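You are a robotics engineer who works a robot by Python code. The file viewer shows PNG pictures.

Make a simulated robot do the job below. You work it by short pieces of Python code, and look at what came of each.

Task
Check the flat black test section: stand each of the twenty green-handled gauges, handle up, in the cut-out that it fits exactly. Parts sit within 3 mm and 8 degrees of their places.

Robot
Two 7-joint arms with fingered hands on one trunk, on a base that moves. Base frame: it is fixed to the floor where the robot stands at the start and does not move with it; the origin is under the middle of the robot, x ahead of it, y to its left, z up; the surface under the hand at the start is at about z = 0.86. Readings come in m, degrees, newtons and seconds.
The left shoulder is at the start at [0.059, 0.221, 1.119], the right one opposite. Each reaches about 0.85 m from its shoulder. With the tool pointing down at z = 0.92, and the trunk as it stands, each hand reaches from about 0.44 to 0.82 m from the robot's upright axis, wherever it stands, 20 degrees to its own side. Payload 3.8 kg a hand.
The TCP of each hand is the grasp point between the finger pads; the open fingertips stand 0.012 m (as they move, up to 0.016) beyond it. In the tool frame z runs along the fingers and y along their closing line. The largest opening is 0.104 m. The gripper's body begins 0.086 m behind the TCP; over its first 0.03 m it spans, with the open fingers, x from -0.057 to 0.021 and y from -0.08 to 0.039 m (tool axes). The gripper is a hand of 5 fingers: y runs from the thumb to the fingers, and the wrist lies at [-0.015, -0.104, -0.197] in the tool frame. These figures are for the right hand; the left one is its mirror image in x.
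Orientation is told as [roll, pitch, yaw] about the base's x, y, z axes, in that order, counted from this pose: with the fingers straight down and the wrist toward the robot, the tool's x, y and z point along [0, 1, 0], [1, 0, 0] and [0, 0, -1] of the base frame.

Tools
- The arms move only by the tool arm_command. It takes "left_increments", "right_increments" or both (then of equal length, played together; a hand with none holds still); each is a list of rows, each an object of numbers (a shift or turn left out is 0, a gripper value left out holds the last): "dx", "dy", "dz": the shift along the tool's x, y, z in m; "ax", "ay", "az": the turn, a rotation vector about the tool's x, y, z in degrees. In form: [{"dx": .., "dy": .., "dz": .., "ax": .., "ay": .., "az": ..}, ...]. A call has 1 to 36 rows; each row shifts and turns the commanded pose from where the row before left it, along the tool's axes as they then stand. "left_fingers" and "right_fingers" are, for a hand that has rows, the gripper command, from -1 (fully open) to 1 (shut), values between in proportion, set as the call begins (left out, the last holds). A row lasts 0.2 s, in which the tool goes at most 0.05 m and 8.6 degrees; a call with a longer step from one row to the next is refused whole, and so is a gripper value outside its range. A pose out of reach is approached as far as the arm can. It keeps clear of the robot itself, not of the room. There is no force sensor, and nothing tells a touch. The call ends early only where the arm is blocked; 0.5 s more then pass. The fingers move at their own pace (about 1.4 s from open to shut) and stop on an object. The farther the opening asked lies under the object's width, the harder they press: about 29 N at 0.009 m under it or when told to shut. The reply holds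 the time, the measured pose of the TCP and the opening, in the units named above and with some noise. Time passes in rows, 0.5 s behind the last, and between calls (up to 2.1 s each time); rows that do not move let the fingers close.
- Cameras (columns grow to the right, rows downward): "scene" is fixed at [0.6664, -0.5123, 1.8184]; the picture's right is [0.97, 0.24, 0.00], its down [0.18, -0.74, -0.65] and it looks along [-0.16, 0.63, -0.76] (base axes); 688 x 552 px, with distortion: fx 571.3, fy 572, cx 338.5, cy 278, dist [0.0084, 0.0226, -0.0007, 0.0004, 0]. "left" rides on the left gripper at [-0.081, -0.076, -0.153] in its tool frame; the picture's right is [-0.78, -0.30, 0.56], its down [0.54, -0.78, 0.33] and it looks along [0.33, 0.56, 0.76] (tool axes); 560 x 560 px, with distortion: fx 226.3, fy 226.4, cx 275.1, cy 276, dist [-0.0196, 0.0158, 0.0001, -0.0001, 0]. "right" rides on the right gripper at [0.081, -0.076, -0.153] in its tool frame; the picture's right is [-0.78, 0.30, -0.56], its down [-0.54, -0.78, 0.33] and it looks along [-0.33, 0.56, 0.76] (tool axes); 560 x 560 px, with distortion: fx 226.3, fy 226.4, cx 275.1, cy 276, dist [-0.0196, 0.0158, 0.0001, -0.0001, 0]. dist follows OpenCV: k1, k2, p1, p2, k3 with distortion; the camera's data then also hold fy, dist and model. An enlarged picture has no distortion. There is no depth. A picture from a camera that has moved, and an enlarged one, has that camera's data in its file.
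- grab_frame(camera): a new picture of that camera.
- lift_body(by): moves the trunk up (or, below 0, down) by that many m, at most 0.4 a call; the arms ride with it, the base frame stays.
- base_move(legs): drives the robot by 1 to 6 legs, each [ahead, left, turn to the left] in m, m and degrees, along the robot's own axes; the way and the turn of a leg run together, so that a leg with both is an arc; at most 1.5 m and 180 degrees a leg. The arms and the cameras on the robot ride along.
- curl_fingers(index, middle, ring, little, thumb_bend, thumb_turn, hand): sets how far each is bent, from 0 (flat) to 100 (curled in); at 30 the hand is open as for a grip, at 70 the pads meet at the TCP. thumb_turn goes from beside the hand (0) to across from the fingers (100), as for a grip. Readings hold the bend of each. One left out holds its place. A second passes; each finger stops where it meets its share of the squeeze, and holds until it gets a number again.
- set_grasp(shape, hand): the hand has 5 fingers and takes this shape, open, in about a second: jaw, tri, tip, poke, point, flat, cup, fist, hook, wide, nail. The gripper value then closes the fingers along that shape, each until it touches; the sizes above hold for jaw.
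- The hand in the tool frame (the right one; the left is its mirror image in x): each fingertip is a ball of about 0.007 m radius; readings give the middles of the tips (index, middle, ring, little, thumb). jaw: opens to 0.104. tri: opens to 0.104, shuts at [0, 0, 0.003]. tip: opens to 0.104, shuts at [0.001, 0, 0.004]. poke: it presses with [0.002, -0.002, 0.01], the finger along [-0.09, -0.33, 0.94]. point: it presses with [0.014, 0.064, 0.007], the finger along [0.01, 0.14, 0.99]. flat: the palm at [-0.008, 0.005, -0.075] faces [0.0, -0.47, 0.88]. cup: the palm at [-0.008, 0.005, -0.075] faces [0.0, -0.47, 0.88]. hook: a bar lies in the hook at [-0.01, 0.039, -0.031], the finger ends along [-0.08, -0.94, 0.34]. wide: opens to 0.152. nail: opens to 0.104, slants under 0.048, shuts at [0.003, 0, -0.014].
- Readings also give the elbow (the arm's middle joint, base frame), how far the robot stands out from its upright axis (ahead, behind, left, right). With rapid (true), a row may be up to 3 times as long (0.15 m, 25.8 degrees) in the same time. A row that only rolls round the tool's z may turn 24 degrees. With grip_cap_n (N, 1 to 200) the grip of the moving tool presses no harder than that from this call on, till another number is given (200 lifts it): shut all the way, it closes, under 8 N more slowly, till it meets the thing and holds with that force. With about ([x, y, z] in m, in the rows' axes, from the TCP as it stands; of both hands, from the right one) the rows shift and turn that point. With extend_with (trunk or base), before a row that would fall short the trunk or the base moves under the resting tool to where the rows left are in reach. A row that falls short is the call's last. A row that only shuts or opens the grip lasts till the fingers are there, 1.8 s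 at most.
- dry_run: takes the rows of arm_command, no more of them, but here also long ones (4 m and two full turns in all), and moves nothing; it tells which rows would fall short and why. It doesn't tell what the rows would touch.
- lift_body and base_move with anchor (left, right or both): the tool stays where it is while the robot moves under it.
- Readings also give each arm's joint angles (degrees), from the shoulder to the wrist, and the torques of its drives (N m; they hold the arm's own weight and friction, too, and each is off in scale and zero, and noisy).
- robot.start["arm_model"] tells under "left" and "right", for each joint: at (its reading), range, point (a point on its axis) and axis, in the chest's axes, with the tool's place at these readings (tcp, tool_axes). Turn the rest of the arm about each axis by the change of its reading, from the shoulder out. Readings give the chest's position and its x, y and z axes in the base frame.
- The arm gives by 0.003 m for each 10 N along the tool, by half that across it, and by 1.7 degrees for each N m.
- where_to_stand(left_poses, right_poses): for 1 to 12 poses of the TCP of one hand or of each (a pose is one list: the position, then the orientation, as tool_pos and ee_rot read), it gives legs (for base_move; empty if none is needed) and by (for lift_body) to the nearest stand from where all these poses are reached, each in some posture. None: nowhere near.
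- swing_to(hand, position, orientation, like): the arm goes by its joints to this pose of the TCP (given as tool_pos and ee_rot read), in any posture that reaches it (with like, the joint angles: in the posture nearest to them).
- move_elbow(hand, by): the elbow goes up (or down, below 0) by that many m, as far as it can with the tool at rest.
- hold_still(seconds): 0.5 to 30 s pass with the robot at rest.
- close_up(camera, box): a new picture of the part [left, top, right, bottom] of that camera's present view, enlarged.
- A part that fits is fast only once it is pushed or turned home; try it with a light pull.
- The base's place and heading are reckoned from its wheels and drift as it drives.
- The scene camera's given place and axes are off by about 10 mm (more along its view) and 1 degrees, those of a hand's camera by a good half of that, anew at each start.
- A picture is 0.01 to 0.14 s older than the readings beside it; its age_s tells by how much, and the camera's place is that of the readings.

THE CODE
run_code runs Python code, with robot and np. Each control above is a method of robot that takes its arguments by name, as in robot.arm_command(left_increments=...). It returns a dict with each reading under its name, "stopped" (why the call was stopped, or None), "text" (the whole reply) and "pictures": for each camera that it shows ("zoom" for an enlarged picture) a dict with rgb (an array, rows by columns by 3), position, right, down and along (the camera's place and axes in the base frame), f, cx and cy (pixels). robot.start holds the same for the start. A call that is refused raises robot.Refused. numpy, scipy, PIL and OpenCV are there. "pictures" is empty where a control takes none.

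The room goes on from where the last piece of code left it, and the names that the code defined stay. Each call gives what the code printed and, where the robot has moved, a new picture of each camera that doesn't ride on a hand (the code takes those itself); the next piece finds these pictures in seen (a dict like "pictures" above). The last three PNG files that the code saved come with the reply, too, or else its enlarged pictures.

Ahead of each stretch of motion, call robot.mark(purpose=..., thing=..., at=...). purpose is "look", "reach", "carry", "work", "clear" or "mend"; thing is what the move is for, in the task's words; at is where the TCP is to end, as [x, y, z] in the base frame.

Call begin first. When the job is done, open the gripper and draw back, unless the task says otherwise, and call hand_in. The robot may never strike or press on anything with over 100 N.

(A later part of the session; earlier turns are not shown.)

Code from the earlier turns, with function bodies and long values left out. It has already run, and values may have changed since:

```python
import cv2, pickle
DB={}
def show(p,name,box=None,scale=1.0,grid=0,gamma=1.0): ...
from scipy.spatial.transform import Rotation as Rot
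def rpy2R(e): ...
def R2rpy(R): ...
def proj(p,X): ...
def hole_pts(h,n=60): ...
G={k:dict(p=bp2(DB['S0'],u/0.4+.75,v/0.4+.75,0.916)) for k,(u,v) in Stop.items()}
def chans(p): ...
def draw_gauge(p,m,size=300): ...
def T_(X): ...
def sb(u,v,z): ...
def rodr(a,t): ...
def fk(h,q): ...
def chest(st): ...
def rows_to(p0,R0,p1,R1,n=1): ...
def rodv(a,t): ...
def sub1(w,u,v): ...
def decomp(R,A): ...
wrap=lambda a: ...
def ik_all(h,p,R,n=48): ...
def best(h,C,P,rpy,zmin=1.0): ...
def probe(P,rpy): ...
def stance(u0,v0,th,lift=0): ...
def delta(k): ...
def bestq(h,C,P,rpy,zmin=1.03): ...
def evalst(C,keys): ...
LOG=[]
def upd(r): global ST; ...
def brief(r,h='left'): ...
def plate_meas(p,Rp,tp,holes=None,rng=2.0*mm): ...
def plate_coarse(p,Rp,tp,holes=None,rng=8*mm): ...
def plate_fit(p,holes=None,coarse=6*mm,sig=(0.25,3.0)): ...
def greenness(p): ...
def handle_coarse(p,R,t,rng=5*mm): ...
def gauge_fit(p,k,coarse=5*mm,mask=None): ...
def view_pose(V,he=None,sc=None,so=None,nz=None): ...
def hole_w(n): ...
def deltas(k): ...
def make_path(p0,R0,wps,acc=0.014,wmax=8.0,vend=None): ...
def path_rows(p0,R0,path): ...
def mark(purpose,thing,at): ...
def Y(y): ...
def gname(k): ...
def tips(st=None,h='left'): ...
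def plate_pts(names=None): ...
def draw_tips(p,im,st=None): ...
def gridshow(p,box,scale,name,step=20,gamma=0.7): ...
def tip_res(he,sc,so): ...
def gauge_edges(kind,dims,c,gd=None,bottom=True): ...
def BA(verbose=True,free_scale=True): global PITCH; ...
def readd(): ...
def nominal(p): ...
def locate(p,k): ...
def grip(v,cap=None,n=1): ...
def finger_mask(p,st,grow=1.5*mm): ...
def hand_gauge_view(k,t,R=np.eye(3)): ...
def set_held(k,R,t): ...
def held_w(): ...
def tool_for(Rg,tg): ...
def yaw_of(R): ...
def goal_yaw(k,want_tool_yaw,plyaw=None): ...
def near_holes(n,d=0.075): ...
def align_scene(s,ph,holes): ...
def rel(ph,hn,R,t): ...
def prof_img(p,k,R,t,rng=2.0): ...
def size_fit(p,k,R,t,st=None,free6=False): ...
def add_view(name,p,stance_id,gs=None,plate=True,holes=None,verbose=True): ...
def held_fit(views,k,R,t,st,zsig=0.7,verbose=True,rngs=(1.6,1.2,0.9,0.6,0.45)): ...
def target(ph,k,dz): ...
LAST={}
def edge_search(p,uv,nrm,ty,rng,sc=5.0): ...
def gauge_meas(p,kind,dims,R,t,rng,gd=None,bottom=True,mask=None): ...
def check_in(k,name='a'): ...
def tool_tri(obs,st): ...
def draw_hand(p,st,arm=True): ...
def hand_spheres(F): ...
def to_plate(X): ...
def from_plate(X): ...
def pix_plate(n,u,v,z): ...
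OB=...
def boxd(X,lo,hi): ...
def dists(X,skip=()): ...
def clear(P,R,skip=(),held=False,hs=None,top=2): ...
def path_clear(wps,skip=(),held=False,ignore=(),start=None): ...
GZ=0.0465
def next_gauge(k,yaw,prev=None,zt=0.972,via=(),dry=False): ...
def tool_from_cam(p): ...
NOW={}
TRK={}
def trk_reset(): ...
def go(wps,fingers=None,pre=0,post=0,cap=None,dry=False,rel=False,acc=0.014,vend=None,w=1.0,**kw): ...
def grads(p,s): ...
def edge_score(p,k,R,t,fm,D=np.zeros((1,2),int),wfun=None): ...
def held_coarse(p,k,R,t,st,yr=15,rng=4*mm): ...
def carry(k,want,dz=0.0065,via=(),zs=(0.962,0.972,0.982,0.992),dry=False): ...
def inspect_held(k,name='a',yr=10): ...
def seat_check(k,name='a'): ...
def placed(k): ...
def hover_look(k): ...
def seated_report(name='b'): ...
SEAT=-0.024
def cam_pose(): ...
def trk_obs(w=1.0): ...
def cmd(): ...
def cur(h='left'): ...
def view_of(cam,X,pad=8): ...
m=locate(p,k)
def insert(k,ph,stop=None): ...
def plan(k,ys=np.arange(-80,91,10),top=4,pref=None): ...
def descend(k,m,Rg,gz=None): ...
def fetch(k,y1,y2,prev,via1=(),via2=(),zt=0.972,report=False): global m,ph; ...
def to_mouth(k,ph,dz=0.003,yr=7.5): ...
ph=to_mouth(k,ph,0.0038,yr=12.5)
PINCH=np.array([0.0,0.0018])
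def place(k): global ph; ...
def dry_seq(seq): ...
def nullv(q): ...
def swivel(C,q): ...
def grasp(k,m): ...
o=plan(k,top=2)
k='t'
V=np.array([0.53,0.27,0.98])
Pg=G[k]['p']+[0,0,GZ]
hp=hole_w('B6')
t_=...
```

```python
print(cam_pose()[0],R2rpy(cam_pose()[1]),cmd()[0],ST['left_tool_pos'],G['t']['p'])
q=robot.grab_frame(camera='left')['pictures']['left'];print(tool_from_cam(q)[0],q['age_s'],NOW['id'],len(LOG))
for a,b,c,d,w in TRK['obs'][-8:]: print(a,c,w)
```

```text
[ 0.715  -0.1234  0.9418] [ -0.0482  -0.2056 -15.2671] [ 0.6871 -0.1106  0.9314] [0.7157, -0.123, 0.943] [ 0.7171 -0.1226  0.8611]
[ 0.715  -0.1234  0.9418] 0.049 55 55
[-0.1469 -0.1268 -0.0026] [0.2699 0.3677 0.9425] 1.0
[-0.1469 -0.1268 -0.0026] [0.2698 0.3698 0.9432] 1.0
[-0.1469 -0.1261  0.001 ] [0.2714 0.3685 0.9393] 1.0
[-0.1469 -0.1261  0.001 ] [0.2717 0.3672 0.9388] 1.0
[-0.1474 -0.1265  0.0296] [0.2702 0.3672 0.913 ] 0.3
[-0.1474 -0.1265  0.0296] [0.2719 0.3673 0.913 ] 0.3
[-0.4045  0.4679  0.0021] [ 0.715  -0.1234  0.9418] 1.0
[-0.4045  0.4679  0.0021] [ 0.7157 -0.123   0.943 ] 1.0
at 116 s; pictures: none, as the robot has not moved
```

```python
print(np.linalg.svd(TRK['R'])[1])
def orth(R): U,_,Vt=np.linalg.svd(R);return U@Vt
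_trk_obs=trk_obs
def trk_obs(w=1.0): TRK['R']=orth(TRK['R']);_trk_obs(w)
trk_reset();print(cur()[0],cmd()[0])
def finish_fetch(k,y1,y2,via2=()):
    global m,ph
    m=hover_look(k)
    if np.linalg.norm(m['t']-G[k]['p'])>0.004: print('gauge not where mapped');show(LAST['hov'],'a');return
    m=descend(k,m,Y(y1))
    if m is None: return
    pt,Rt=cur();e=(m['t']-pt)@Rt
    if np.linalg.norm(e[:2]-PINCH)>0.0025: print('off centre');show(draw_gauge(m['view'],m,400),'a');return
    if grasp(k,m)>8: print('tilted');return
    if carry(k,y2,via=via2):
        print([ST['left_fingertips'][i] for i in(0,1,4)],ST['left_bend']);ph=inspect_held(k)
finish_fetch(k,-15,-22,via2=[(V,Y(-18),0.2,0.048)])
```

```text
[1.0075 0.9963 0.9692]
[ 0.7154 -0.1232  0.9424] [ 0.7154 -0.1232  0.9424]
t seen at [ 0.7162 -0.1213  0.8611] map diff [-0.9  1.4  0. ] yaw 0.0 map 0.0 frac 0.95 rms 0.49 in tool [ 2.1  0.2 34.8]
4 rows; err mm [ 0.4  1.  -0.2] deg [-0.14 -0.11  0.26] | cmd-meas before [-0.  0. -0.]
t 116.9 stopped None [0.7162, -0.1194, 0.9066] [-0.1, -0.2, -14.7] w 0.0255 q [58.5, 13.1, -42.9, 59.0, 24.8, -64.9, 27.5] elb [0.3514, 0.1169, 1.0803] ch [0.0131, -0.082, 1.2281]
t seen at [ 0.7165 -0.1217  0.8611] map diff [-0.6  1.   0. ] yaw 0.0 map 0.0 frac 0.91 rms 0.49 in tool [-1.4  2.  -0.2]
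t 118.4 stopped None [0.7162, -0.1195, 0.907] [0.0, -0.2, -14.7] w 0.0076 q [58.5, 13.1, -42.9, 59.1, 24.8, -64.9, 27.6] elb [0.3514, 0.1169, 1.0803] ch [0.013, -0.0821, 1.2281]
  tips [[-0.0091, 0.0093, 0.0038], [0.0097, 0.0081, 0.0038], [-0.0001, -0.0118, 0.0029]] [69.0, 70.0, 96.0, 97.0, 66.0, 100.0]
coarse top 0.92 [0.2 2. ] score 0.799 yaw 0 tilt [-0.   1.8]
held t dx [ 0.44 -0.68  0.   -0.73 -0.46  0.29] sd [0.15 0.21 0.01 0.29 0.16 0.42] n [(73, 79)] med 0.59
in tool: bottom [-1.2  1.8 46.2] grip pt [-0.3  1.1  2.3] axis deg [ 1.1 -0.9]
moved by [-0.   0.1  0.3] yaw -0.0
tool at hole [0.2581 0.4122 0.9427] [  1.1  -2.3 -22. ] seated clearance [('plate', 10.4), ('a', 11.5), ('b', 13.4)]
height 0.962 clearance [('plate', 4.9), ('a', 20.0), ('b', 24.5)]
23 rows; err mm [-1.2  0.5  2.3] deg [0.22 0.37 0.17] | cmd-meas before [-0.2 -0.3 -0.1]
t 123.7 stopped None [0.2567, 0.413, 0.9458] [1.2, -1.8, -21.8] w 0.0049 q [-47.4, 13.2, 80.1, 121.9, 88.1, -85.1, -52.9] elb [-0.0858, 0.2651, 1.0458] ch [0.013, -0.082, 1.2276]
[[-0.008, 0.0092, 0.0036], [0.0083, 0.0066, 0.0046], [0.0005, -0.011, 0.003]] [69.0, 70.0, 100.0, 100.0, 67.0, 100.0]
plate [-0.02 -0.2  -0.08  0.92 -0.24 -0.03] 169 0.22 ['A4', 'A7', 'B5', 'B6', 'B7', 'C5', 'C6', 'C7']
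scene shift [ 0.68  0.03 -0.26]
coarse top 0.99 [0.2 0.7] score 0.846 yaw 0 tilt [ 2.1 -0.4]
held t dx [ 0.59 -1.03 -0.   -1.14 -0.56  0.96] sd [0.14 0.25 0.01 0.44 0.17 0.59] n [(73, 82)] med 0.69
  rel: bottom mm [-4.    1.82  9.67] tilt deg [ 1.24 -1.04] yaw 0.0
held t dx [-0.01  0.17 -0.    0.24  0.07 -0.3 ] sd [0.13 0.15 0.01 0.09 0.06 0.09] n [(73, 82), (58, 60)] med 0.7
  rel: bottom mm [-3.88  1.88  9.38] tilt deg [ 1.41 -1.03] yaw 0.0
in tool: bottom [-0.9 -1.7 46. ] grip pt [-0.4  0.9  2. ] axis deg [0.7 3.4]
slip in hand mm [ 0.2 -1.8 -0.7] deg [1.1 0.4 0. ]
at 124 s; pictures: scene, b.png, a.png
```

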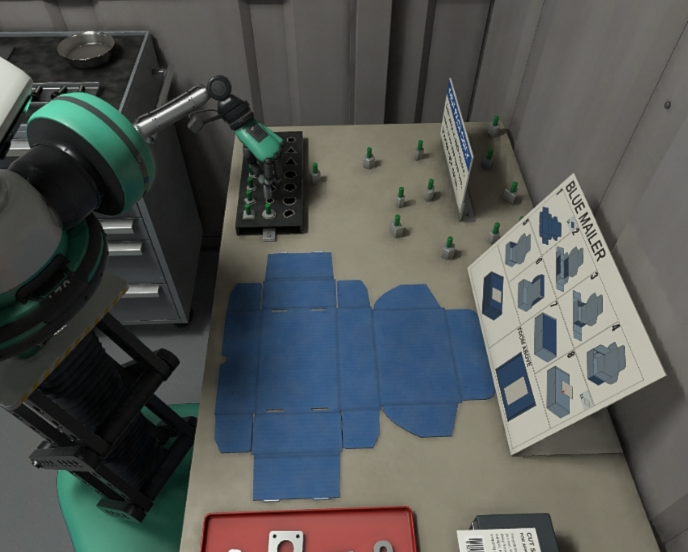

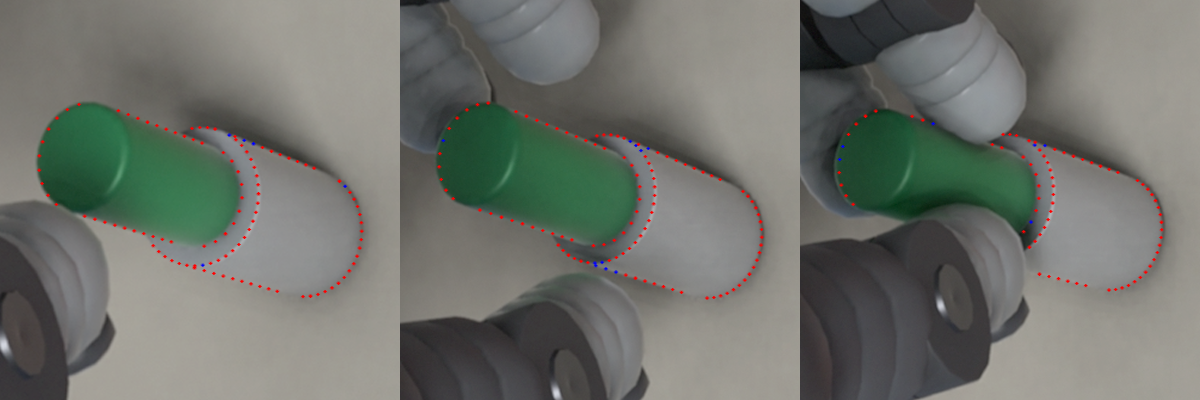

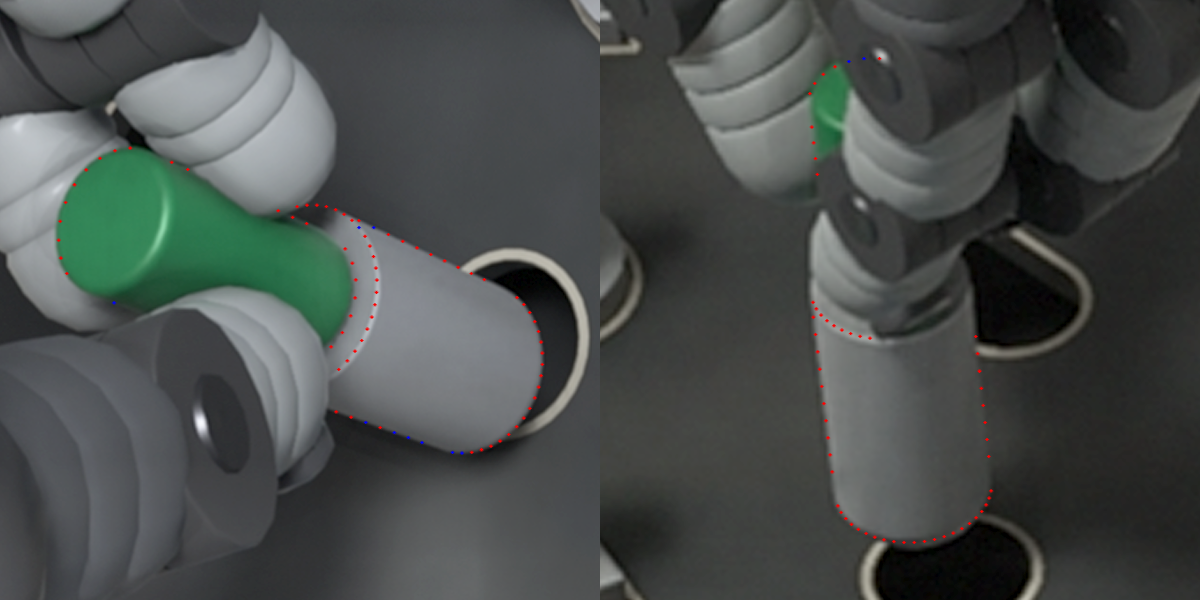

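```python
z=place(k)
```

```text
3 rows; err mm [-0.6 -0.1  1.1] deg [-0.03 -0.2   0.02] | cmd-meas before [ 0.3 -0.5 -0.1]
t 124.8 stopped None [0.2579, 0.4114, 0.9405] [0.7, -3.6, -21.7] w 0.0049 q [-46.4, 12.6, 79.3, 121.0, 88.6, -84.4, -54.1] elb [-0.0885, 0.2613, 1.0419] ch [0.0129, -0.0821, 1.2276]
[[-0.008, 0.0092, 0.0036], [0.0083, 0.0066, 0.0046], [0.0005, -0.011, 0.003]] [69.0, 70.0, 100.0, 100.0, 67.0, 100.0]
plate [-0.01 -0.21 -0.04 -0.23  0.37  0.54] 170 0.22 ['A4', 'A7', 'B5', 'B6', 'B7', 'C5', 'C6', 'C7']
scene shift [-0.3   0.41  0.55]
coarse top 0.98 [0.4 0.3] score 0.836 yaw 0 tilt [0.1 0.6]
held t dx [ 0.63 -0.45 -0.   -0.84 -0.4   0.63] sd [0.15 0.24 0.01 0.45 0.17 0.57] n [(73, 78)] med 0.59
  rel: bottom mm [ 0.3  -0.86  4.2 ] tilt deg [-0.09 -0.07] yaw 0.0
held t dx [-0.03  0.25 -0.    0.49  0.13 -0.55] sd [0.12 0.14 0.01 0.08 0.06 0.09] n [(72, 77), (48, 52)] med 0.63
  rel: bottom mm [ 0.59 -0.75  3.65] tilt deg [ 0.16 -0.04] yaw -0.0
in tool: bottom [-0.9 -1.8 45.9] grip pt [-0.4  0.9  2. ] axis deg [0.7 3.5]
slip in hand mm [-0.  -0.1 -0.1] deg [0.2 0.  0. ]
8 rows; err mm [ 0.4 -0.9 -0.7] deg [ 0.16 -0.07  0.01] | cmd-meas before [ 0.5 -0.3 -0.5]
t 126.8 stopped None [0.2597, 0.4113, 0.9113] [1.0, -3.6, -21.8] w 0.0038 q [-45.4, 10.9, 75.8, 119.1, 86.1, -82.0, -57.3] elb [-0.0841, 0.2512, 1.0344] ch [0.0126, -0.0825, 1.2276]
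[[-0.008, 0.0092, 0.0036], [0.0089, 0.0059, 0.0036], [0.0007, -0.0113, 0.003]] [69.0, 70.0, 100.0, 100.0, 67.0, 100.0]
depth by handle top: -23.2 mm (seat -24.0) score 0.33 | by arm -24.8 plate seen
at 127 s; pictures: scene, b.png, a.png
```

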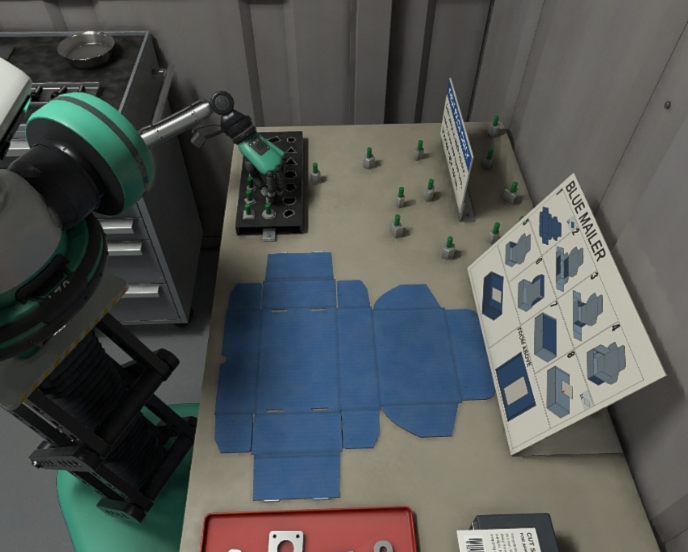

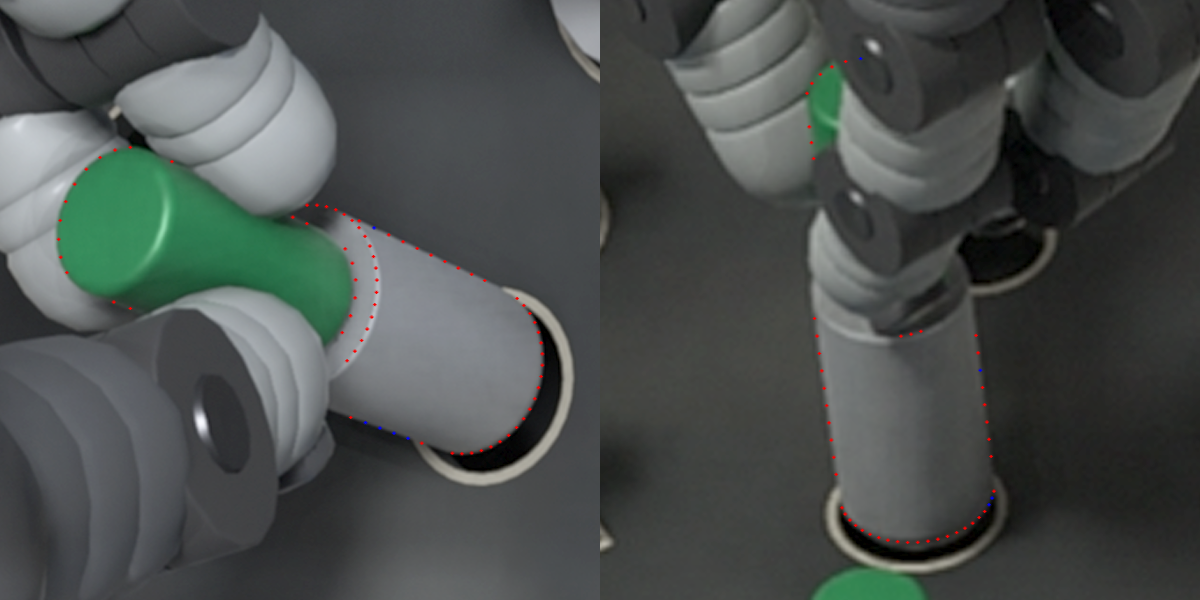

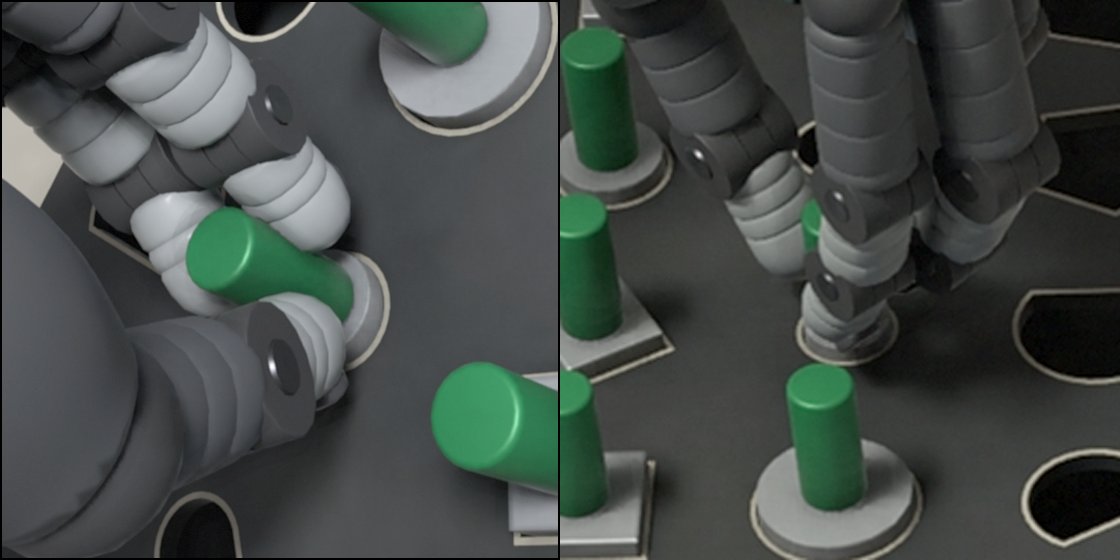

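```python
placed('t');k='f';o=plan(k,top=3)
if o: fetch(k,*o[0],'t')
```

```text
f B3 score 72 (-10, -34, 37, 26, ('plate', 12.2), ('d', 20.1)) every row is in reach
f B3 score 71 (-30, 6, 35, 32, ('plate', 15.1), ('d', 28.5)) every row is in reach
f B3 score 71 (-20, -44, 36, 25, ('plate', 13.4), ('d', 21.7)) every row is in reach
clearance [('plate', 8.1), ('a', 11.1), ('b', 12.3)] at grasp [('plate', 11.1), ('table', 36.1)]
t 128.5 stopped None [0.259, 0.4115, 0.9092] [0.8, -3.6, -21.8] w 0.0236 q [-45.3, 10.8, 75.6, 119.0, 85.9, -81.9, -57.5] elb [-0.0841, 0.2512, 1.0344] ch [0.0129, -0.0821, 1.2276]
  tips [[-0.0086, 0.0184, 0.0041], [0.0097, 0.0189, 0.0034], [0.0001, -0.0197, 0.0036]] [61.0, 62.0, 96.0, 96.0, 61.0, 100.0]
10 rows; err mm [ 0.8 -1.  -1.3] deg [ 0.02 -0.06  0.02] | cmd-meas before [0.1 0.6 1.1]
t 131.0 stopped None [0.3361, 0.5351, 0.9401] [0.1, 0.0, -9.9] w 0.0236 q [-42.7, 37.0, 75.6, 92.8, 83.2, -78.6, -46.8] elb [-0.0069, 0.3485, 1.0716] ch [0.012, -0.0831, 1.2282]
f seen at [0.3372 0.5369 0.8611] map diff [0.8 0.9 0. ] yaw -79.7 map -80.2 frac 0.88 rms 0.47 in tool [ 1.9  1.4 32.7]
4 rows; err mm [-0.2  0.2 -1. ] deg [-0.02 -0.06  0.02] | cmd-meas before [-0.5  0.7  0.7]
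t 132.3 stopped None [0.3358, 0.5377, 0.9073] [0.1, -0.1, -9.9] w 0.0236 q [-41.0, 35.9, 72.1, 90.1, 82.3, -75.8, -50.0] elb [-0.0014, 0.344, 1.0616] ch [0.0121, -0.083, 1.2282]
f seen at [0.3366 0.536  0.8611] map diff [0.2 0.  0. ] yaw -79.8 map -80.2 frac 0.93 rms 0.40 in tool [-1.3  1.9 -0.8]
t 133.8 stopped None [0.3359, 0.5376, 0.907] [0.1, 0.0, -9.9] w 0.0037 q [-41.0, 35.8, 72.1, 90.1, 82.2, -75.7, -50.0] elb [-0.0014, 0.344, 1.0616] ch [0.0121, -0.0831, 1.2282]
  tips [[-0.0091, 0.0082, 0.0045], [0.0086, 0.0071, 0.0038], [-0.0004, -0.0125, 0.0037]] [68.0, 70.0, 98.0, 99.0, 67.0, 100.0]
coarse top 0.97 [-1.   1.2] score 0.687 yaw -5.0 tilt [0.3 0.1]
held f dx [ 0.18 -0.01  0.37 -0.25 -0.2  -0.01] sd [0.15 0.19 0.3  0.23 0.16 0.38] n [(95, 100)] med 0.8
in tool: bottom [-0.5  0.1 45.6] grip pt [-0.6  0.4  1.6] axis deg [-0.1  0.3]
moved by [-1.5  1.  -0. ] yaw -4.6
tool at hole [0.2212 0.5452 0.9421] [ -0.1  -2.3 -29.6] seated clearance [('plate', 9.8), ('d', 18.0), ('table', 39.8)]
height 0.962 clearance [('plate', 4.9), ('d', 34.4), ('j', 41.4)]
10 rows; err mm [-0.1 -0.9  0.2] deg [-0.13  0.25  0.05] | cmd-meas before [ 0.1 -0.   0.8]
t 136.3 stopped None [0.2213, 0.5436, 0.9424] [-0.4, -2.1, -29.5] w 0.0051 q [-47.9, 31.4, 86.2, 85.3, 94.8, -96.0, -76.4] elb [-0.0397, 0.3372, 1.0776] ch [0.0122, -0.0821, 1.2264]
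[[-0.0092, 0.0078, 0.0037], [0.0092, 0.0059, 0.0029], [0.0002, -0.0107, 0.0023]] [68.0, 70.0, 100.0, 100.0, 67.0, 100.0]
plate [ 0.04 -0.08 -0.   -0.09  0.3   0.73] 319 0.19 ['A1', 'A2', 'A4', 'A5', 'B1', 'B2', 'B3', 'B5', 'C1', 'C2', 'C3', 'C4', 'C5']
scene shift [-0.2   0.48  0.65]
coarse top 0.99 [ 0.6 -0.1] score 0.814 yaw -2.5 tilt [1.9 1. ]
held f dx [ 0.41 -0.84  0.23 -0.42 -0.12  0.67] sd [0.12 0.23 0.24 0.31 0.09 0.41] n [(96, 100)] med 0.39
  rel: bottom mm [-0.98 -2.03  6.62] tilt deg [1.16 0.62] yaw -2.22
held f dx [ 0.06 -0.12  0.05 -0.18 -0.06  0.21] sd [0.11 0.14 0.22 0.07 0.06 0.07] n [(96, 100), (78, 88)] med 0.45
  rel: bottom mm [-1.07 -2.05  6.83] tilt deg [1.05 0.56] yaw -2.18
in tool: bottom [-1.6 -1.3 45.2] grip pt [-1.1  0.8  1.2] axis deg [0.6 2.7]
slip in hand mm [-1.1 -0.3 -0.9] deg [ 0.4 -0.8  2.2]
at 136 s; pictures: scene, b.png, a.png
```

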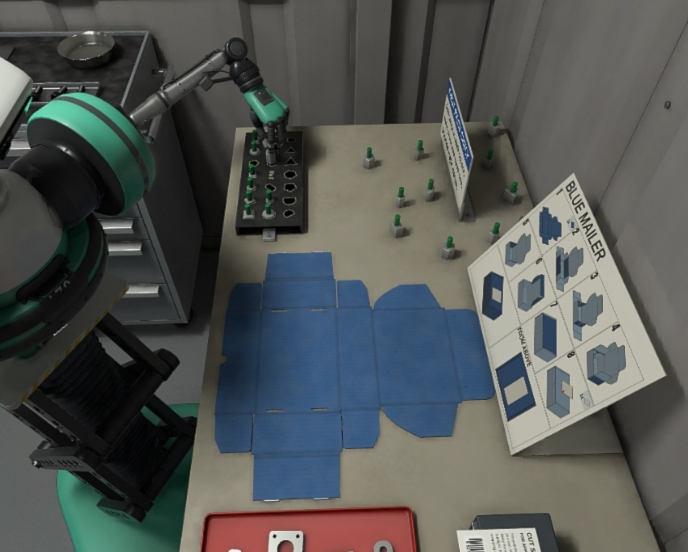

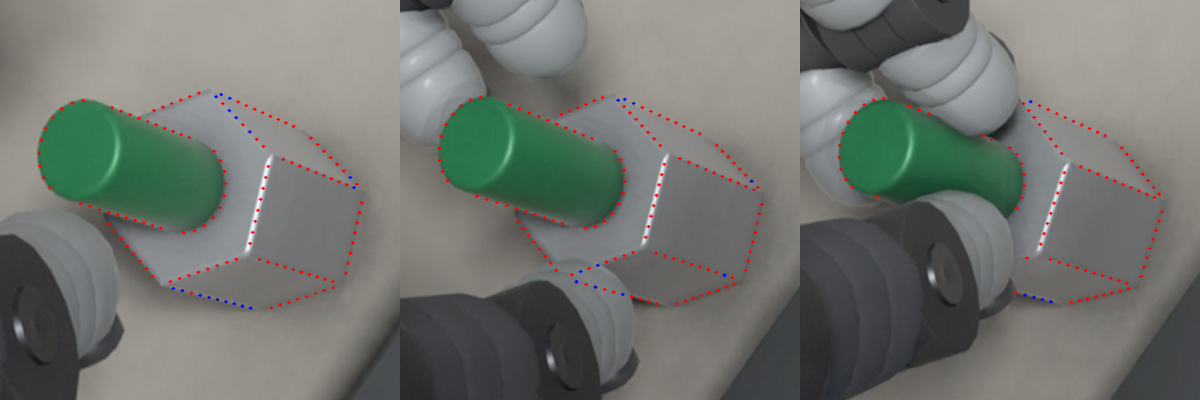

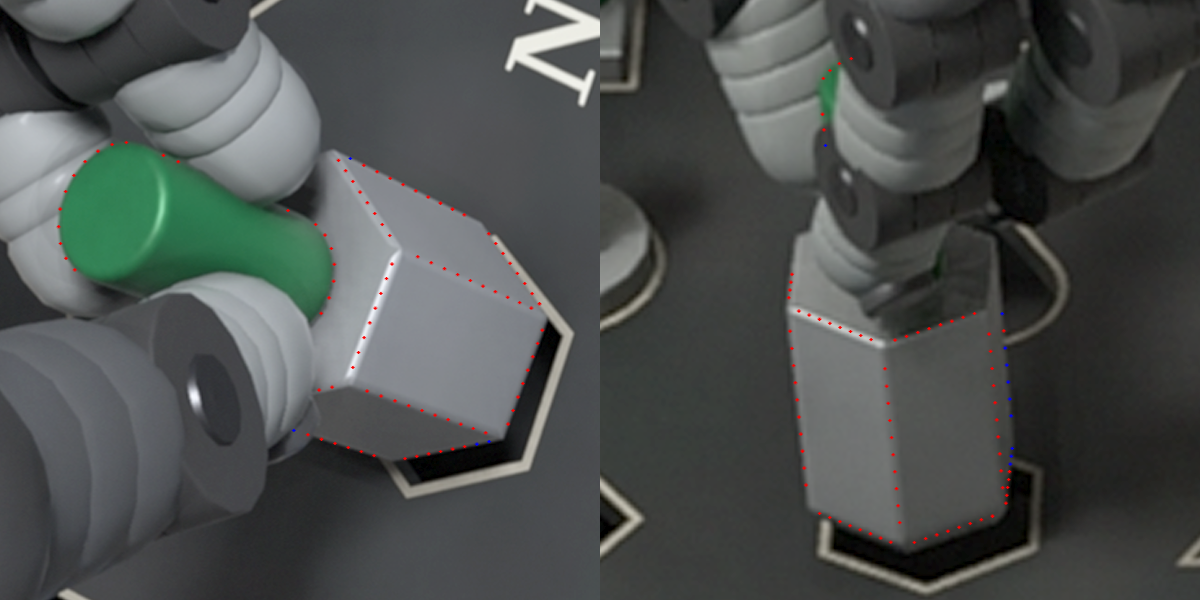

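```python
z=place(k)
```

```text
2 rows; err mm [0.2 0.3 0.4] deg [ 0.2  -0.14 -0.05] | cmd-meas before [ 0.   0.6 -0.1]
t 136.9 stopped None [0.2223, 0.5457, 0.939] [0.9, -2.8, -27.4] w 0.0045 q [-47.3, 30.0, 86.4, 86.3, 94.1, -94.3, -75.9] elb [-0.0439, 0.3335, 1.0731] ch [0.0121, -0.0822, 1.2263]
[[-0.01, 0.0077, 0.0039], [0.0092, 0.0062, 0.003], [-0.0007, -0.0107, 0.0025]] [68.0, 70.0, 100.0, 100.0, 67.0, 100.0]
plate [-0.02 -0.14  0.14  0.57  0.27  0.28] 321 0.21 ['A1', 'A2', 'A4', 'A5', 'B1', 'B2', 'B3', 'B5', 'C1', 'C2', 'C3', 'C4', 'C5']
scene shift [0.39 0.32 0.19]
coarse top 0.98 [ 0.2 -0.2] score 0.811 yaw 0.0 tilt [2.1 0.7]
held f dx [ 0.59 -2.12 -1.64  0.32  0.06 -0.19] sd [0.13 0.23 0.25 0.33 0.1  0.42] n [(94, 99)] med 0.4
  rel: bottom mm [-0.14  0.02  3.69] tilt deg [0.11 0.05] yaw -1.83
held f dx [ 0.06 -0.07  0.08 -0.1  -0.05  0.12] sd [0.12 0.14 0.23 0.07 0.06 0.07] n [(94, 99), (75, 88)] med 0.38
  rel: bottom mm [-0.19  0.02  3.81] tilt deg [ 0.04 -0.01] yaw -1.76
in tool: bottom [-2.  -1.  45.2] grip pt [-1.4  1.   1.3] axis deg [0.8 2.7]
slip in hand mm [-0.4  0.2  0.1] deg [-0.1 -0.3  1.6]
8 rows; err mm [0.2 0.2 0.6] deg [ 0.05 -0.07 -0.13] | cmd-meas before [-0.2  0.2 -0.2]
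t 138.8 stopped None [0.2226, 0.5461, 0.9115] [0.9, -2.7, -25.8] w 0.0045 q [-45.4, 28.6, 83.5, 85.0, 92.1, -91.3, -77.2] elb [-0.0399, 0.3271, 1.0625] ch [0.012, -0.0826, 1.2261]
[[-0.01, 0.0077, 0.0039], [0.0097, 0.0053, 0.0029], [-0.0007, -0.0107, 0.0025]] [68.0, 70.0, 100.0, 100.0, 67.0, 100.0]
depth by handle top: -22.2 mm (seat -24.0) score 0.98 | by arm -24.4 plate seen
at 139 s; pictures: scene, b.png, a.png
```

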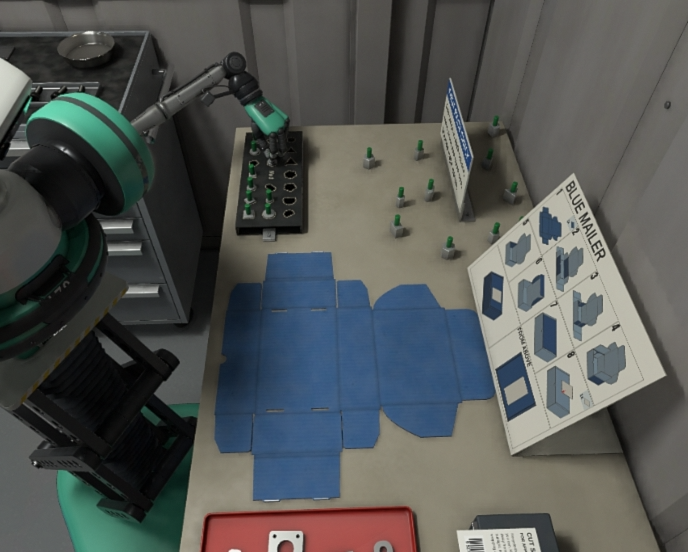

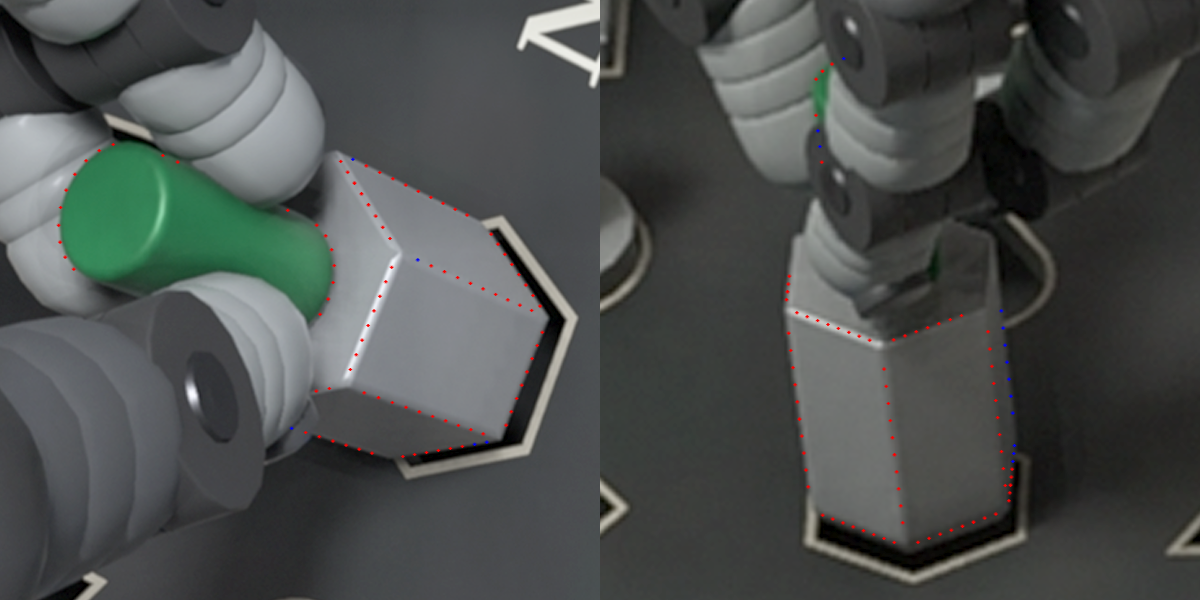

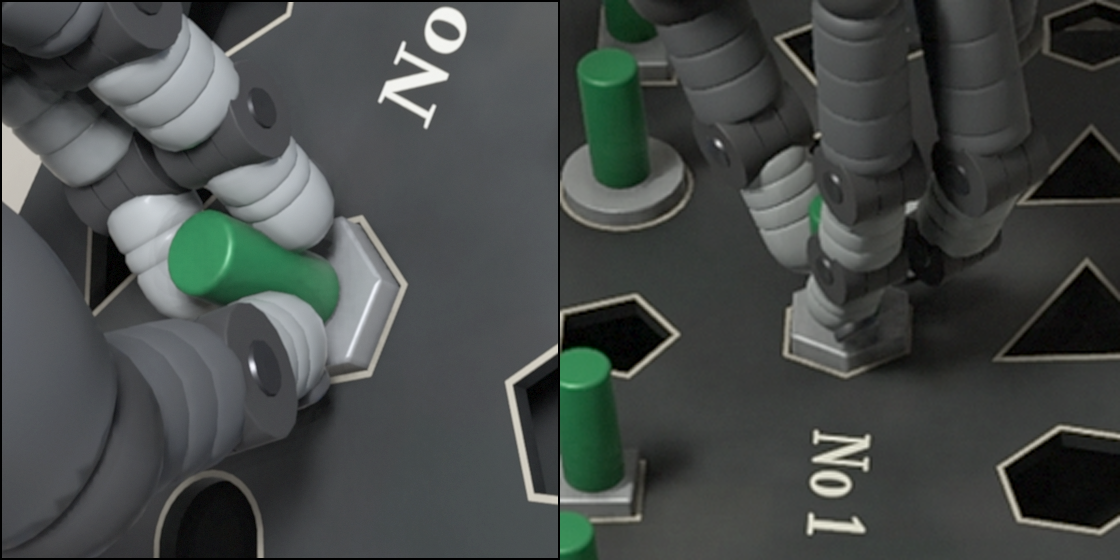

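```python
placed('f')
PLN={kk:plan(kk,top=3) for kk in 'ilhmc'}
```

```text
i B2 score 61 (80, 131, 43, 37, ('sign1', 16.9), ('f', 8.6)) every row is in reach
i B2 score 59 (70, 121, 49, 34, ('sign1', 16.2), ('f', 5.4)) every row is in reach
i B2 score 59 (30, 81, 51, 27, ('sign1', 6.0), ('f', 8.6)) every row is in reach
l B1 score 65 (-30, 69, 54, 38, ('table', 36.1), ('s', 19.6)) every row is in reach
l B1 score 65 (-40, 59, 50, 40, ('table', 36.1), ('s', 16.6)) every row is in reach
l B1 score 65 (-50, 49, 43, 44, ('table', 36.1), ('s', 12.0)) every row is in reach
h A1 score 73 (-20, -2, 54, 30, ('i', 35.0), ('table', 40.5)) every row is in reach
h A1 score 73 (-30, -12, 46, 25, ('i', 32.8), ('table', 40.5)) every row is in reach
h A1 score 73 (-10, 8, 52, 35, ('i', 34.5), ('table', 40.5)) every row is in reach
m A4 score 73 (-30, -9, 38, 32, ('sign2', 33.1), ('f', 23.0)) every row is in reach
m A4 score 73 (-20, 1, 48, 31, ('sign2', 33.5), ('f', 26.4)) every row is in reach
m A4 score 72 (-10, 11, 55, 33, ('table', 36.1), ('f', 30.7)) every row is in reach
c A5 score 73 (-10, 0, 38, 28, ('table', 36.1), ('table', 40.5)) every row is in reach
c A5 score 72 (0, 10, 47, 24, ('table', 36.1), ('t', 36.0)) every row is in reach
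c A5 score 67 (-10, -72, 38, 29, ('table', 36.1), ('t', 25.7)) every row is in reach
at 139 s; pictures: scene
```

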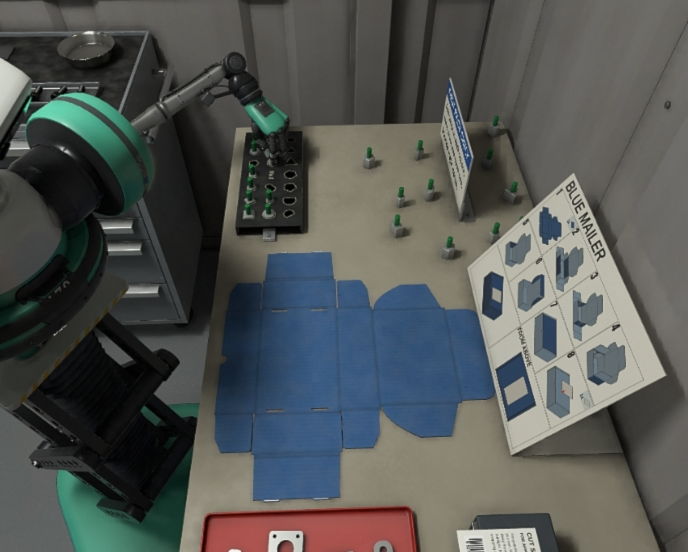

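```python
k='i';C=chest(ST);print(deltas(k))
for y in range(-10,101,10):
    Pg=G[k]['p']+[0,0,GZ]-Y(y)@np.r_[PINCH,0];Ph=hole_w('B2')+[0,0,SEAT+GZ]
    print(y,round(bestq('left',C,Pg,[0,0,y],1.0)),clear(Pg,Y(y),skip=(k,),top=2),[(round(y+d),round(bestq('left',C,Ph,[0,0,y+d],1.0)),[c for c in clear(Ph,Y(y+d)@Rot.from_euler('x',-3,degrees=True).as_matrix(),skip=(k,),top=3) if c[0]!='plate'][0]) for d in deltas(k)])
```

```text
[np.float64(-128.76947769548096), np.float64(51.23052230451904)]
-10 -1 [('sign1', 4.6), ('table', 36.1)] [(-139, 29, ('d', 2.0)), (41, 38, ('d', 7.6))]
0 30 [('sign1', 3.5), ('table', 36.1)] [(-129, 26, ('d', 4.4)), (51, 35, ('d', 12.1))]
10 41 [('sign1', 3.7), ('h', 34.5)] [(-119, 23, ('f', 8.3)), (61, 33, ('f', 16.9))]
20 48 [('sign1', 5.1), ('h', 31.6)] [(-109, 20, ('f', 3.9)), (71, 31, ('f', 11.9))]
30 52 [('sign1', 7.7), ('h', 30.1)] [(-99, 19, ('f', 0.8)), (81, 30, ('f', 7.4))]
40 54 [('sign1', 9.6), ('h', 30.1)] [(-89, 19, ('f', -0.1)), (91, 30, ('f', 3.8))]
50 54 [('sign1', 11.1), ('h', 31.6)] [(-79, 20, ('f', 1.6)), (101, 31, ('f', 1.9))]
60 53 [('sign1', 13.7), ('h', 34.5)] [(-69, 18, ('f', 3.4)), (111, 33, ('f', 1.9))]
70 49 [('sign1', 17.2), ('table', 36.1)] [(-59, 20, ('f', 1.6)), (121, 36, ('f', 4.0))]
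80 44 [('sign1', 18.4), ('table', 36.1)] [(-49, 23, ('f', 2.0)), (131, 39, ('f', 7.6))]
90 34 [('sign1', 8.3), ('table', 36.1)] [(-39, 26, ('f', 4.4)), (141, 42, ('f', 12.1))]
100 -1 [('sign1', 5.0), ('table', 36.1)] [(-29, 25, ('f', 8.3)), (151, 44, ('d', 8.3))]
at 139 s; pictures: none, as the robot has not moved
```

```python
def draw_lines(p,segs,im=None,col=(255,0,0)):
    im=(255*(p['rgb']/255.)**0.7).astype(np.uint8) if im is None else im
    for a,b in segs:
        X=np.linspace(from_plate(np.array(a)),from_plate(np.array(b)),60);X=X[(X-p['t'])@p['R'][:,2]>0.02]
        for u in proj(p,X): cv2.circle(im,(int(u[0]*8),int(u[1]*8)),10,col,-1,cv2.LINE_AA,3)
    return im
us,v0,zt_=OB['s1t'];v1=OB['s1 top far'][1]
SG=[((us,v0,zt_),(us,v1,zt_)),((us,v0,zt_),(us,v0,-0.03)),((us,v1,zt_),(us,v1,-0.03)),((us,v0,-0.03),(us,v1,-0.03))]
cs=np.array([from_plate(np.array(a)) for s_ in SG for a in s_])
q=view_of('left',cs,pad=10);DB['Lsign']=q;show(draw_lines(q,SG),'a',scale=min(1,1200/max(q['rgb'].shape)))
uv=proj(DB['S0'],cs);show(draw_lines(DB['S0'],SG),'b',[uv[:,0].min()-60,uv[:,1].min()-30,uv[:,0].max()+450,uv[:,1].max()+60],1.2);
```

```text
at 139 s; pictures: a.png, b.png
```

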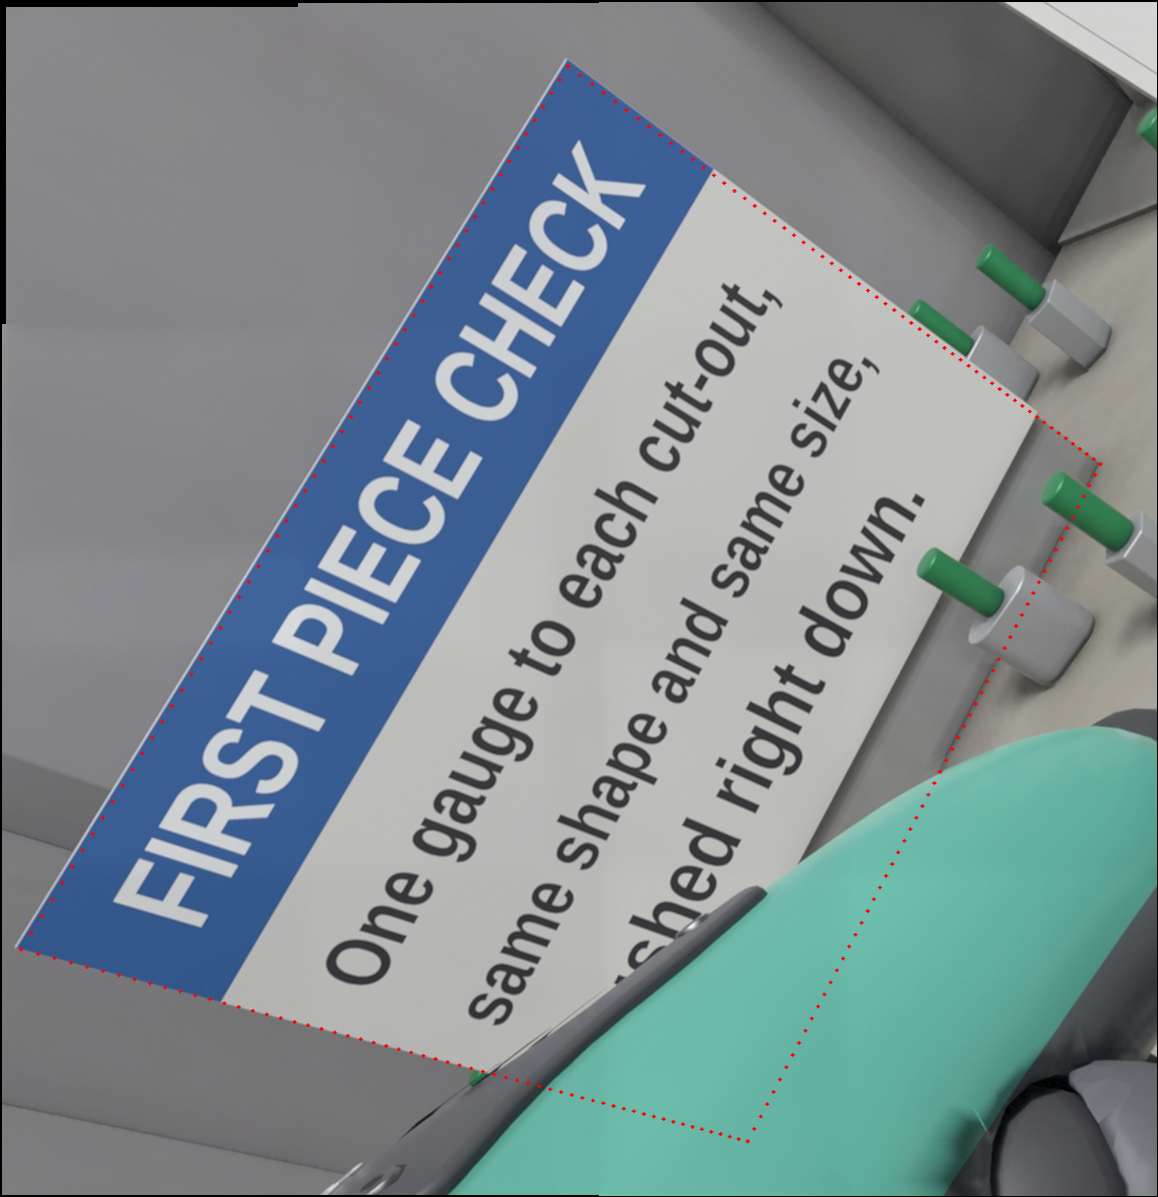

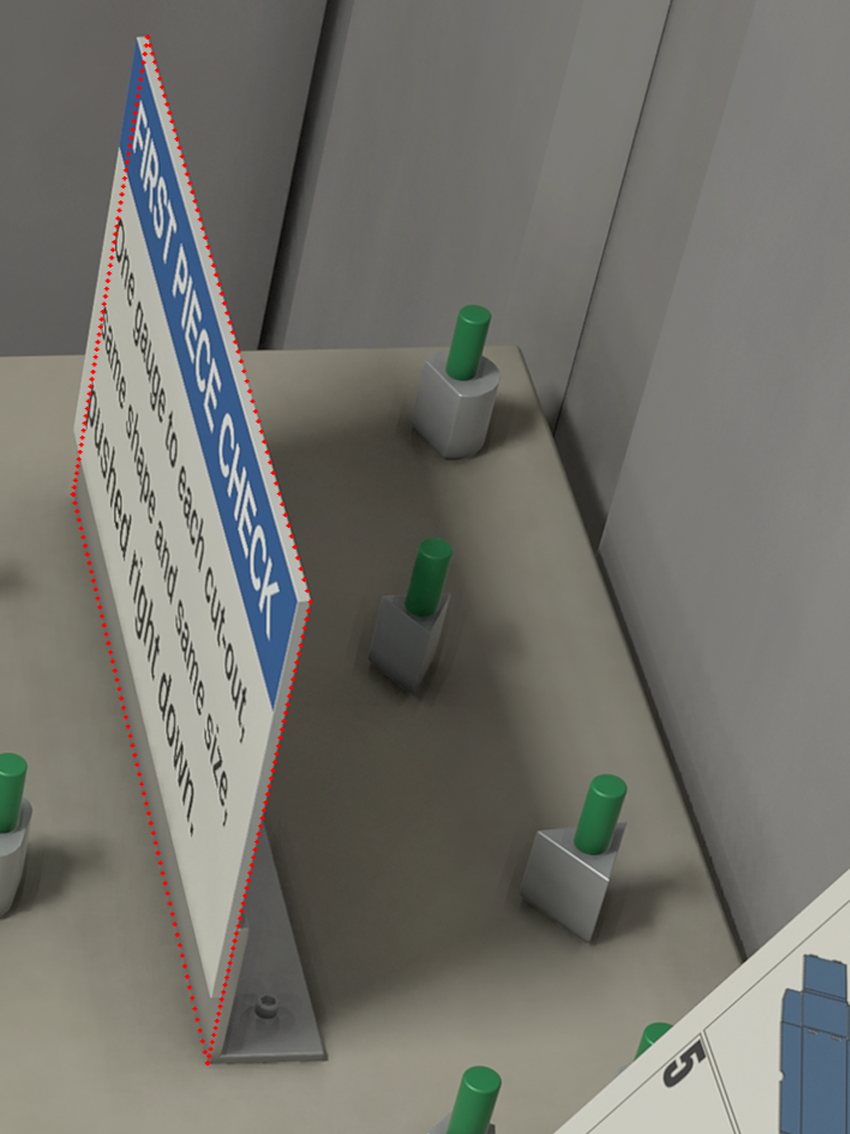

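```python
OB['s1t']=OB['s1t']+[-0.0012,0,0.001]
k='i';fetch(k,32,83,'f')
```

```text
clearance [('sign1', 7.2), ('plate', 8.7), ('d', 17.7)] at grasp [('sign1', 7.2), ('h', 29.9)]
t 140.3 stopped None [0.2228, 0.5464, 0.9104] [0.9, -2.7, -25.8] w 0.0229 q [-45.4, 28.4, 83.4, 85.1, 92.1, -91.2, -77.3] elb [-0.04, 0.3251, 1.0625] ch [0.0135, -0.0825, 1.2271]
  tips [[-0.0096, 0.0192, 0.0042], [0.0077, 0.0186, 0.0038], [-0.0002, -0.02, 0.0032]] [61.0, 61.0, 96.0, 98.0, 61.0, 100.0]
15 rows; err mm [ 0.5  1.3 -0.3] deg [-0.18  0.08  0.05] | cmd-meas before [-0.5 -0.1  0.2]
t 143.8 stopped None [0.6191, 0.5457, 0.9419] [-0.1, 0.2, 32.1] w 0.0232 q [-46.8, 103.4, 18.2, 57.2, 100.9, -33.0, 25.0] elb [0.2376, 0.3869, 1.2491] ch [0.0135, -0.0824, 1.2266]
i seen at [0.6199 0.5431 0.8611] map diff [-0.2 -1.   0. ] yaw -96.1 map -95.2 frac 0.94 rms 0.33 in tool [-1.4  0.1 33.7]
4 rows; err mm [-1.   0.7  0.3] deg [-0.08  0.09  0.07] | cmd-meas before [-0.4 -1.   0.1]
t 145.2 stopped None [0.6166, 0.5427, 0.9086] [-0.1, 0.1, 32.1] w 0.0232 q [-55.8, 105.3, 19.8, 55.8, 105.4, -27.4, 25.3] elb [0.2491, 0.3792, 1.2417] ch [0.0137, -0.0825, 1.2266]
i seen at [0.6199 0.5437 0.8611] map diff [-0.3 -0.4  0. ] yaw -96.3 map -95.2 frac 0.84 rms 0.52 in tool [-0.3  2.9  0.3]
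t 146.7 stopped None [0.6167, 0.5427, 0.9085] [-0.1, 0.2, 32.1] w 0.0048 q [-55.8, 105.3, 19.8, 55.9, 105.4, -27.4, 25.3] elb [0.2491, 0.3792, 1.2417] ch [0.0139, -0.0825, 1.2266]
  tips [[-0.009, 0.0072, 0.0041], [0.0092, 0.0082, 0.0046], [0.0004, -0.0117, 0.0031]] [69.0, 70.0, 98.0, 99.0, 66.0, 100.0]
coarse top 0.93 [-2.5 -0.4] score 0.792 yaw 0.0 tilt [-0.   0.4]
held i dx [ 0.92 -0.15  1.68 -0.34 -0.63  0.31] sd [0.23 0.21 1.11 0.11 0.27 0.4 ] n [(58, 61)] med 0.67
in tool: bottom [ 0.6  0.4 46.4] grip pt [ 0.3 -0.1  2.4] axis deg [-0.3 -0.6]
moved by [-2.7 -0.7  0.3] yaw 1.7
tool at hole [0.2092 0.5879 0.9429] [-0.3 -2.3 82.6] seated clearance [('f', 6.9), ('plate', 10.6), ('d', 25.5)]
height 0.992 clearance [('plate', 4.9), ('sign1', 8.6), ('f', 17.6)]
20 rows; err mm [-0.1 -0.4 -0.5] deg [-0.17  0.07 -0.13] | cmd-meas before [ 0.8 -0.5 -0.2]
t 151.2 stopped None [0.2087, 0.5868, 0.9425] [-0.3, -2.1, 82.5] w 0.0027 q [-41.1, 17.0, 79.0, 117.4, 25.0, -83.3, 42.4] elb [-0.0577, 0.2766, 1.0311] ch [0.0126, -0.0812, 1.2289]
[[-0.009, 0.0071, 0.0052], [0.0092, 0.0082, 0.0046], [0.0001, -0.0112, 0.0026]] [69.0, 69.0, 100.0, 100.0, 67.0, 100.0]
plate [ 0.09 -0.03  0.09  0.62 -0.14  0.31] 165 0.16 ['A1', 'A2', 'A3', 'B2', 'C2', 'C3']
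scene shift [0.24 0.16 0.08]
coarse top 0.96 [0.7 0.3] score 0.803 yaw 7.5 tilt [1.3 2.3]
held i dx [-0.48 -0.56 -1.95  0.05  0.21 -0.35] sd [0.23 0.18 0.38 0.2  0.29 0.47] n [(71, 71)] med 0.45
  rel: bottom mm [-0.71 -2.2   5.31] tilt deg [0.88 2.87] yaw 5.32
held i dx [-0.12  0.02  0.19 -0.16  0.26 -0.4 ] sd [0.18 0.15 0.3  0.09 0.14 0.18] n [(72, 72), (69, 81)] med 0.6
  rel: bottom mm [-0.88 -2.03  4.91] tilt deg [0.9  2.99] yaw 5.5
in tool: bottom [ 0.6 -3.  47.5] grip pt [-0.   1.   3.7] axis deg [-0.8  5.1]
slip in hand mm [-0.  -1.7  0.6] deg [ 2.8  0.8 -5.7]
at 151 s; pictures: scene, b.png, a.png
```

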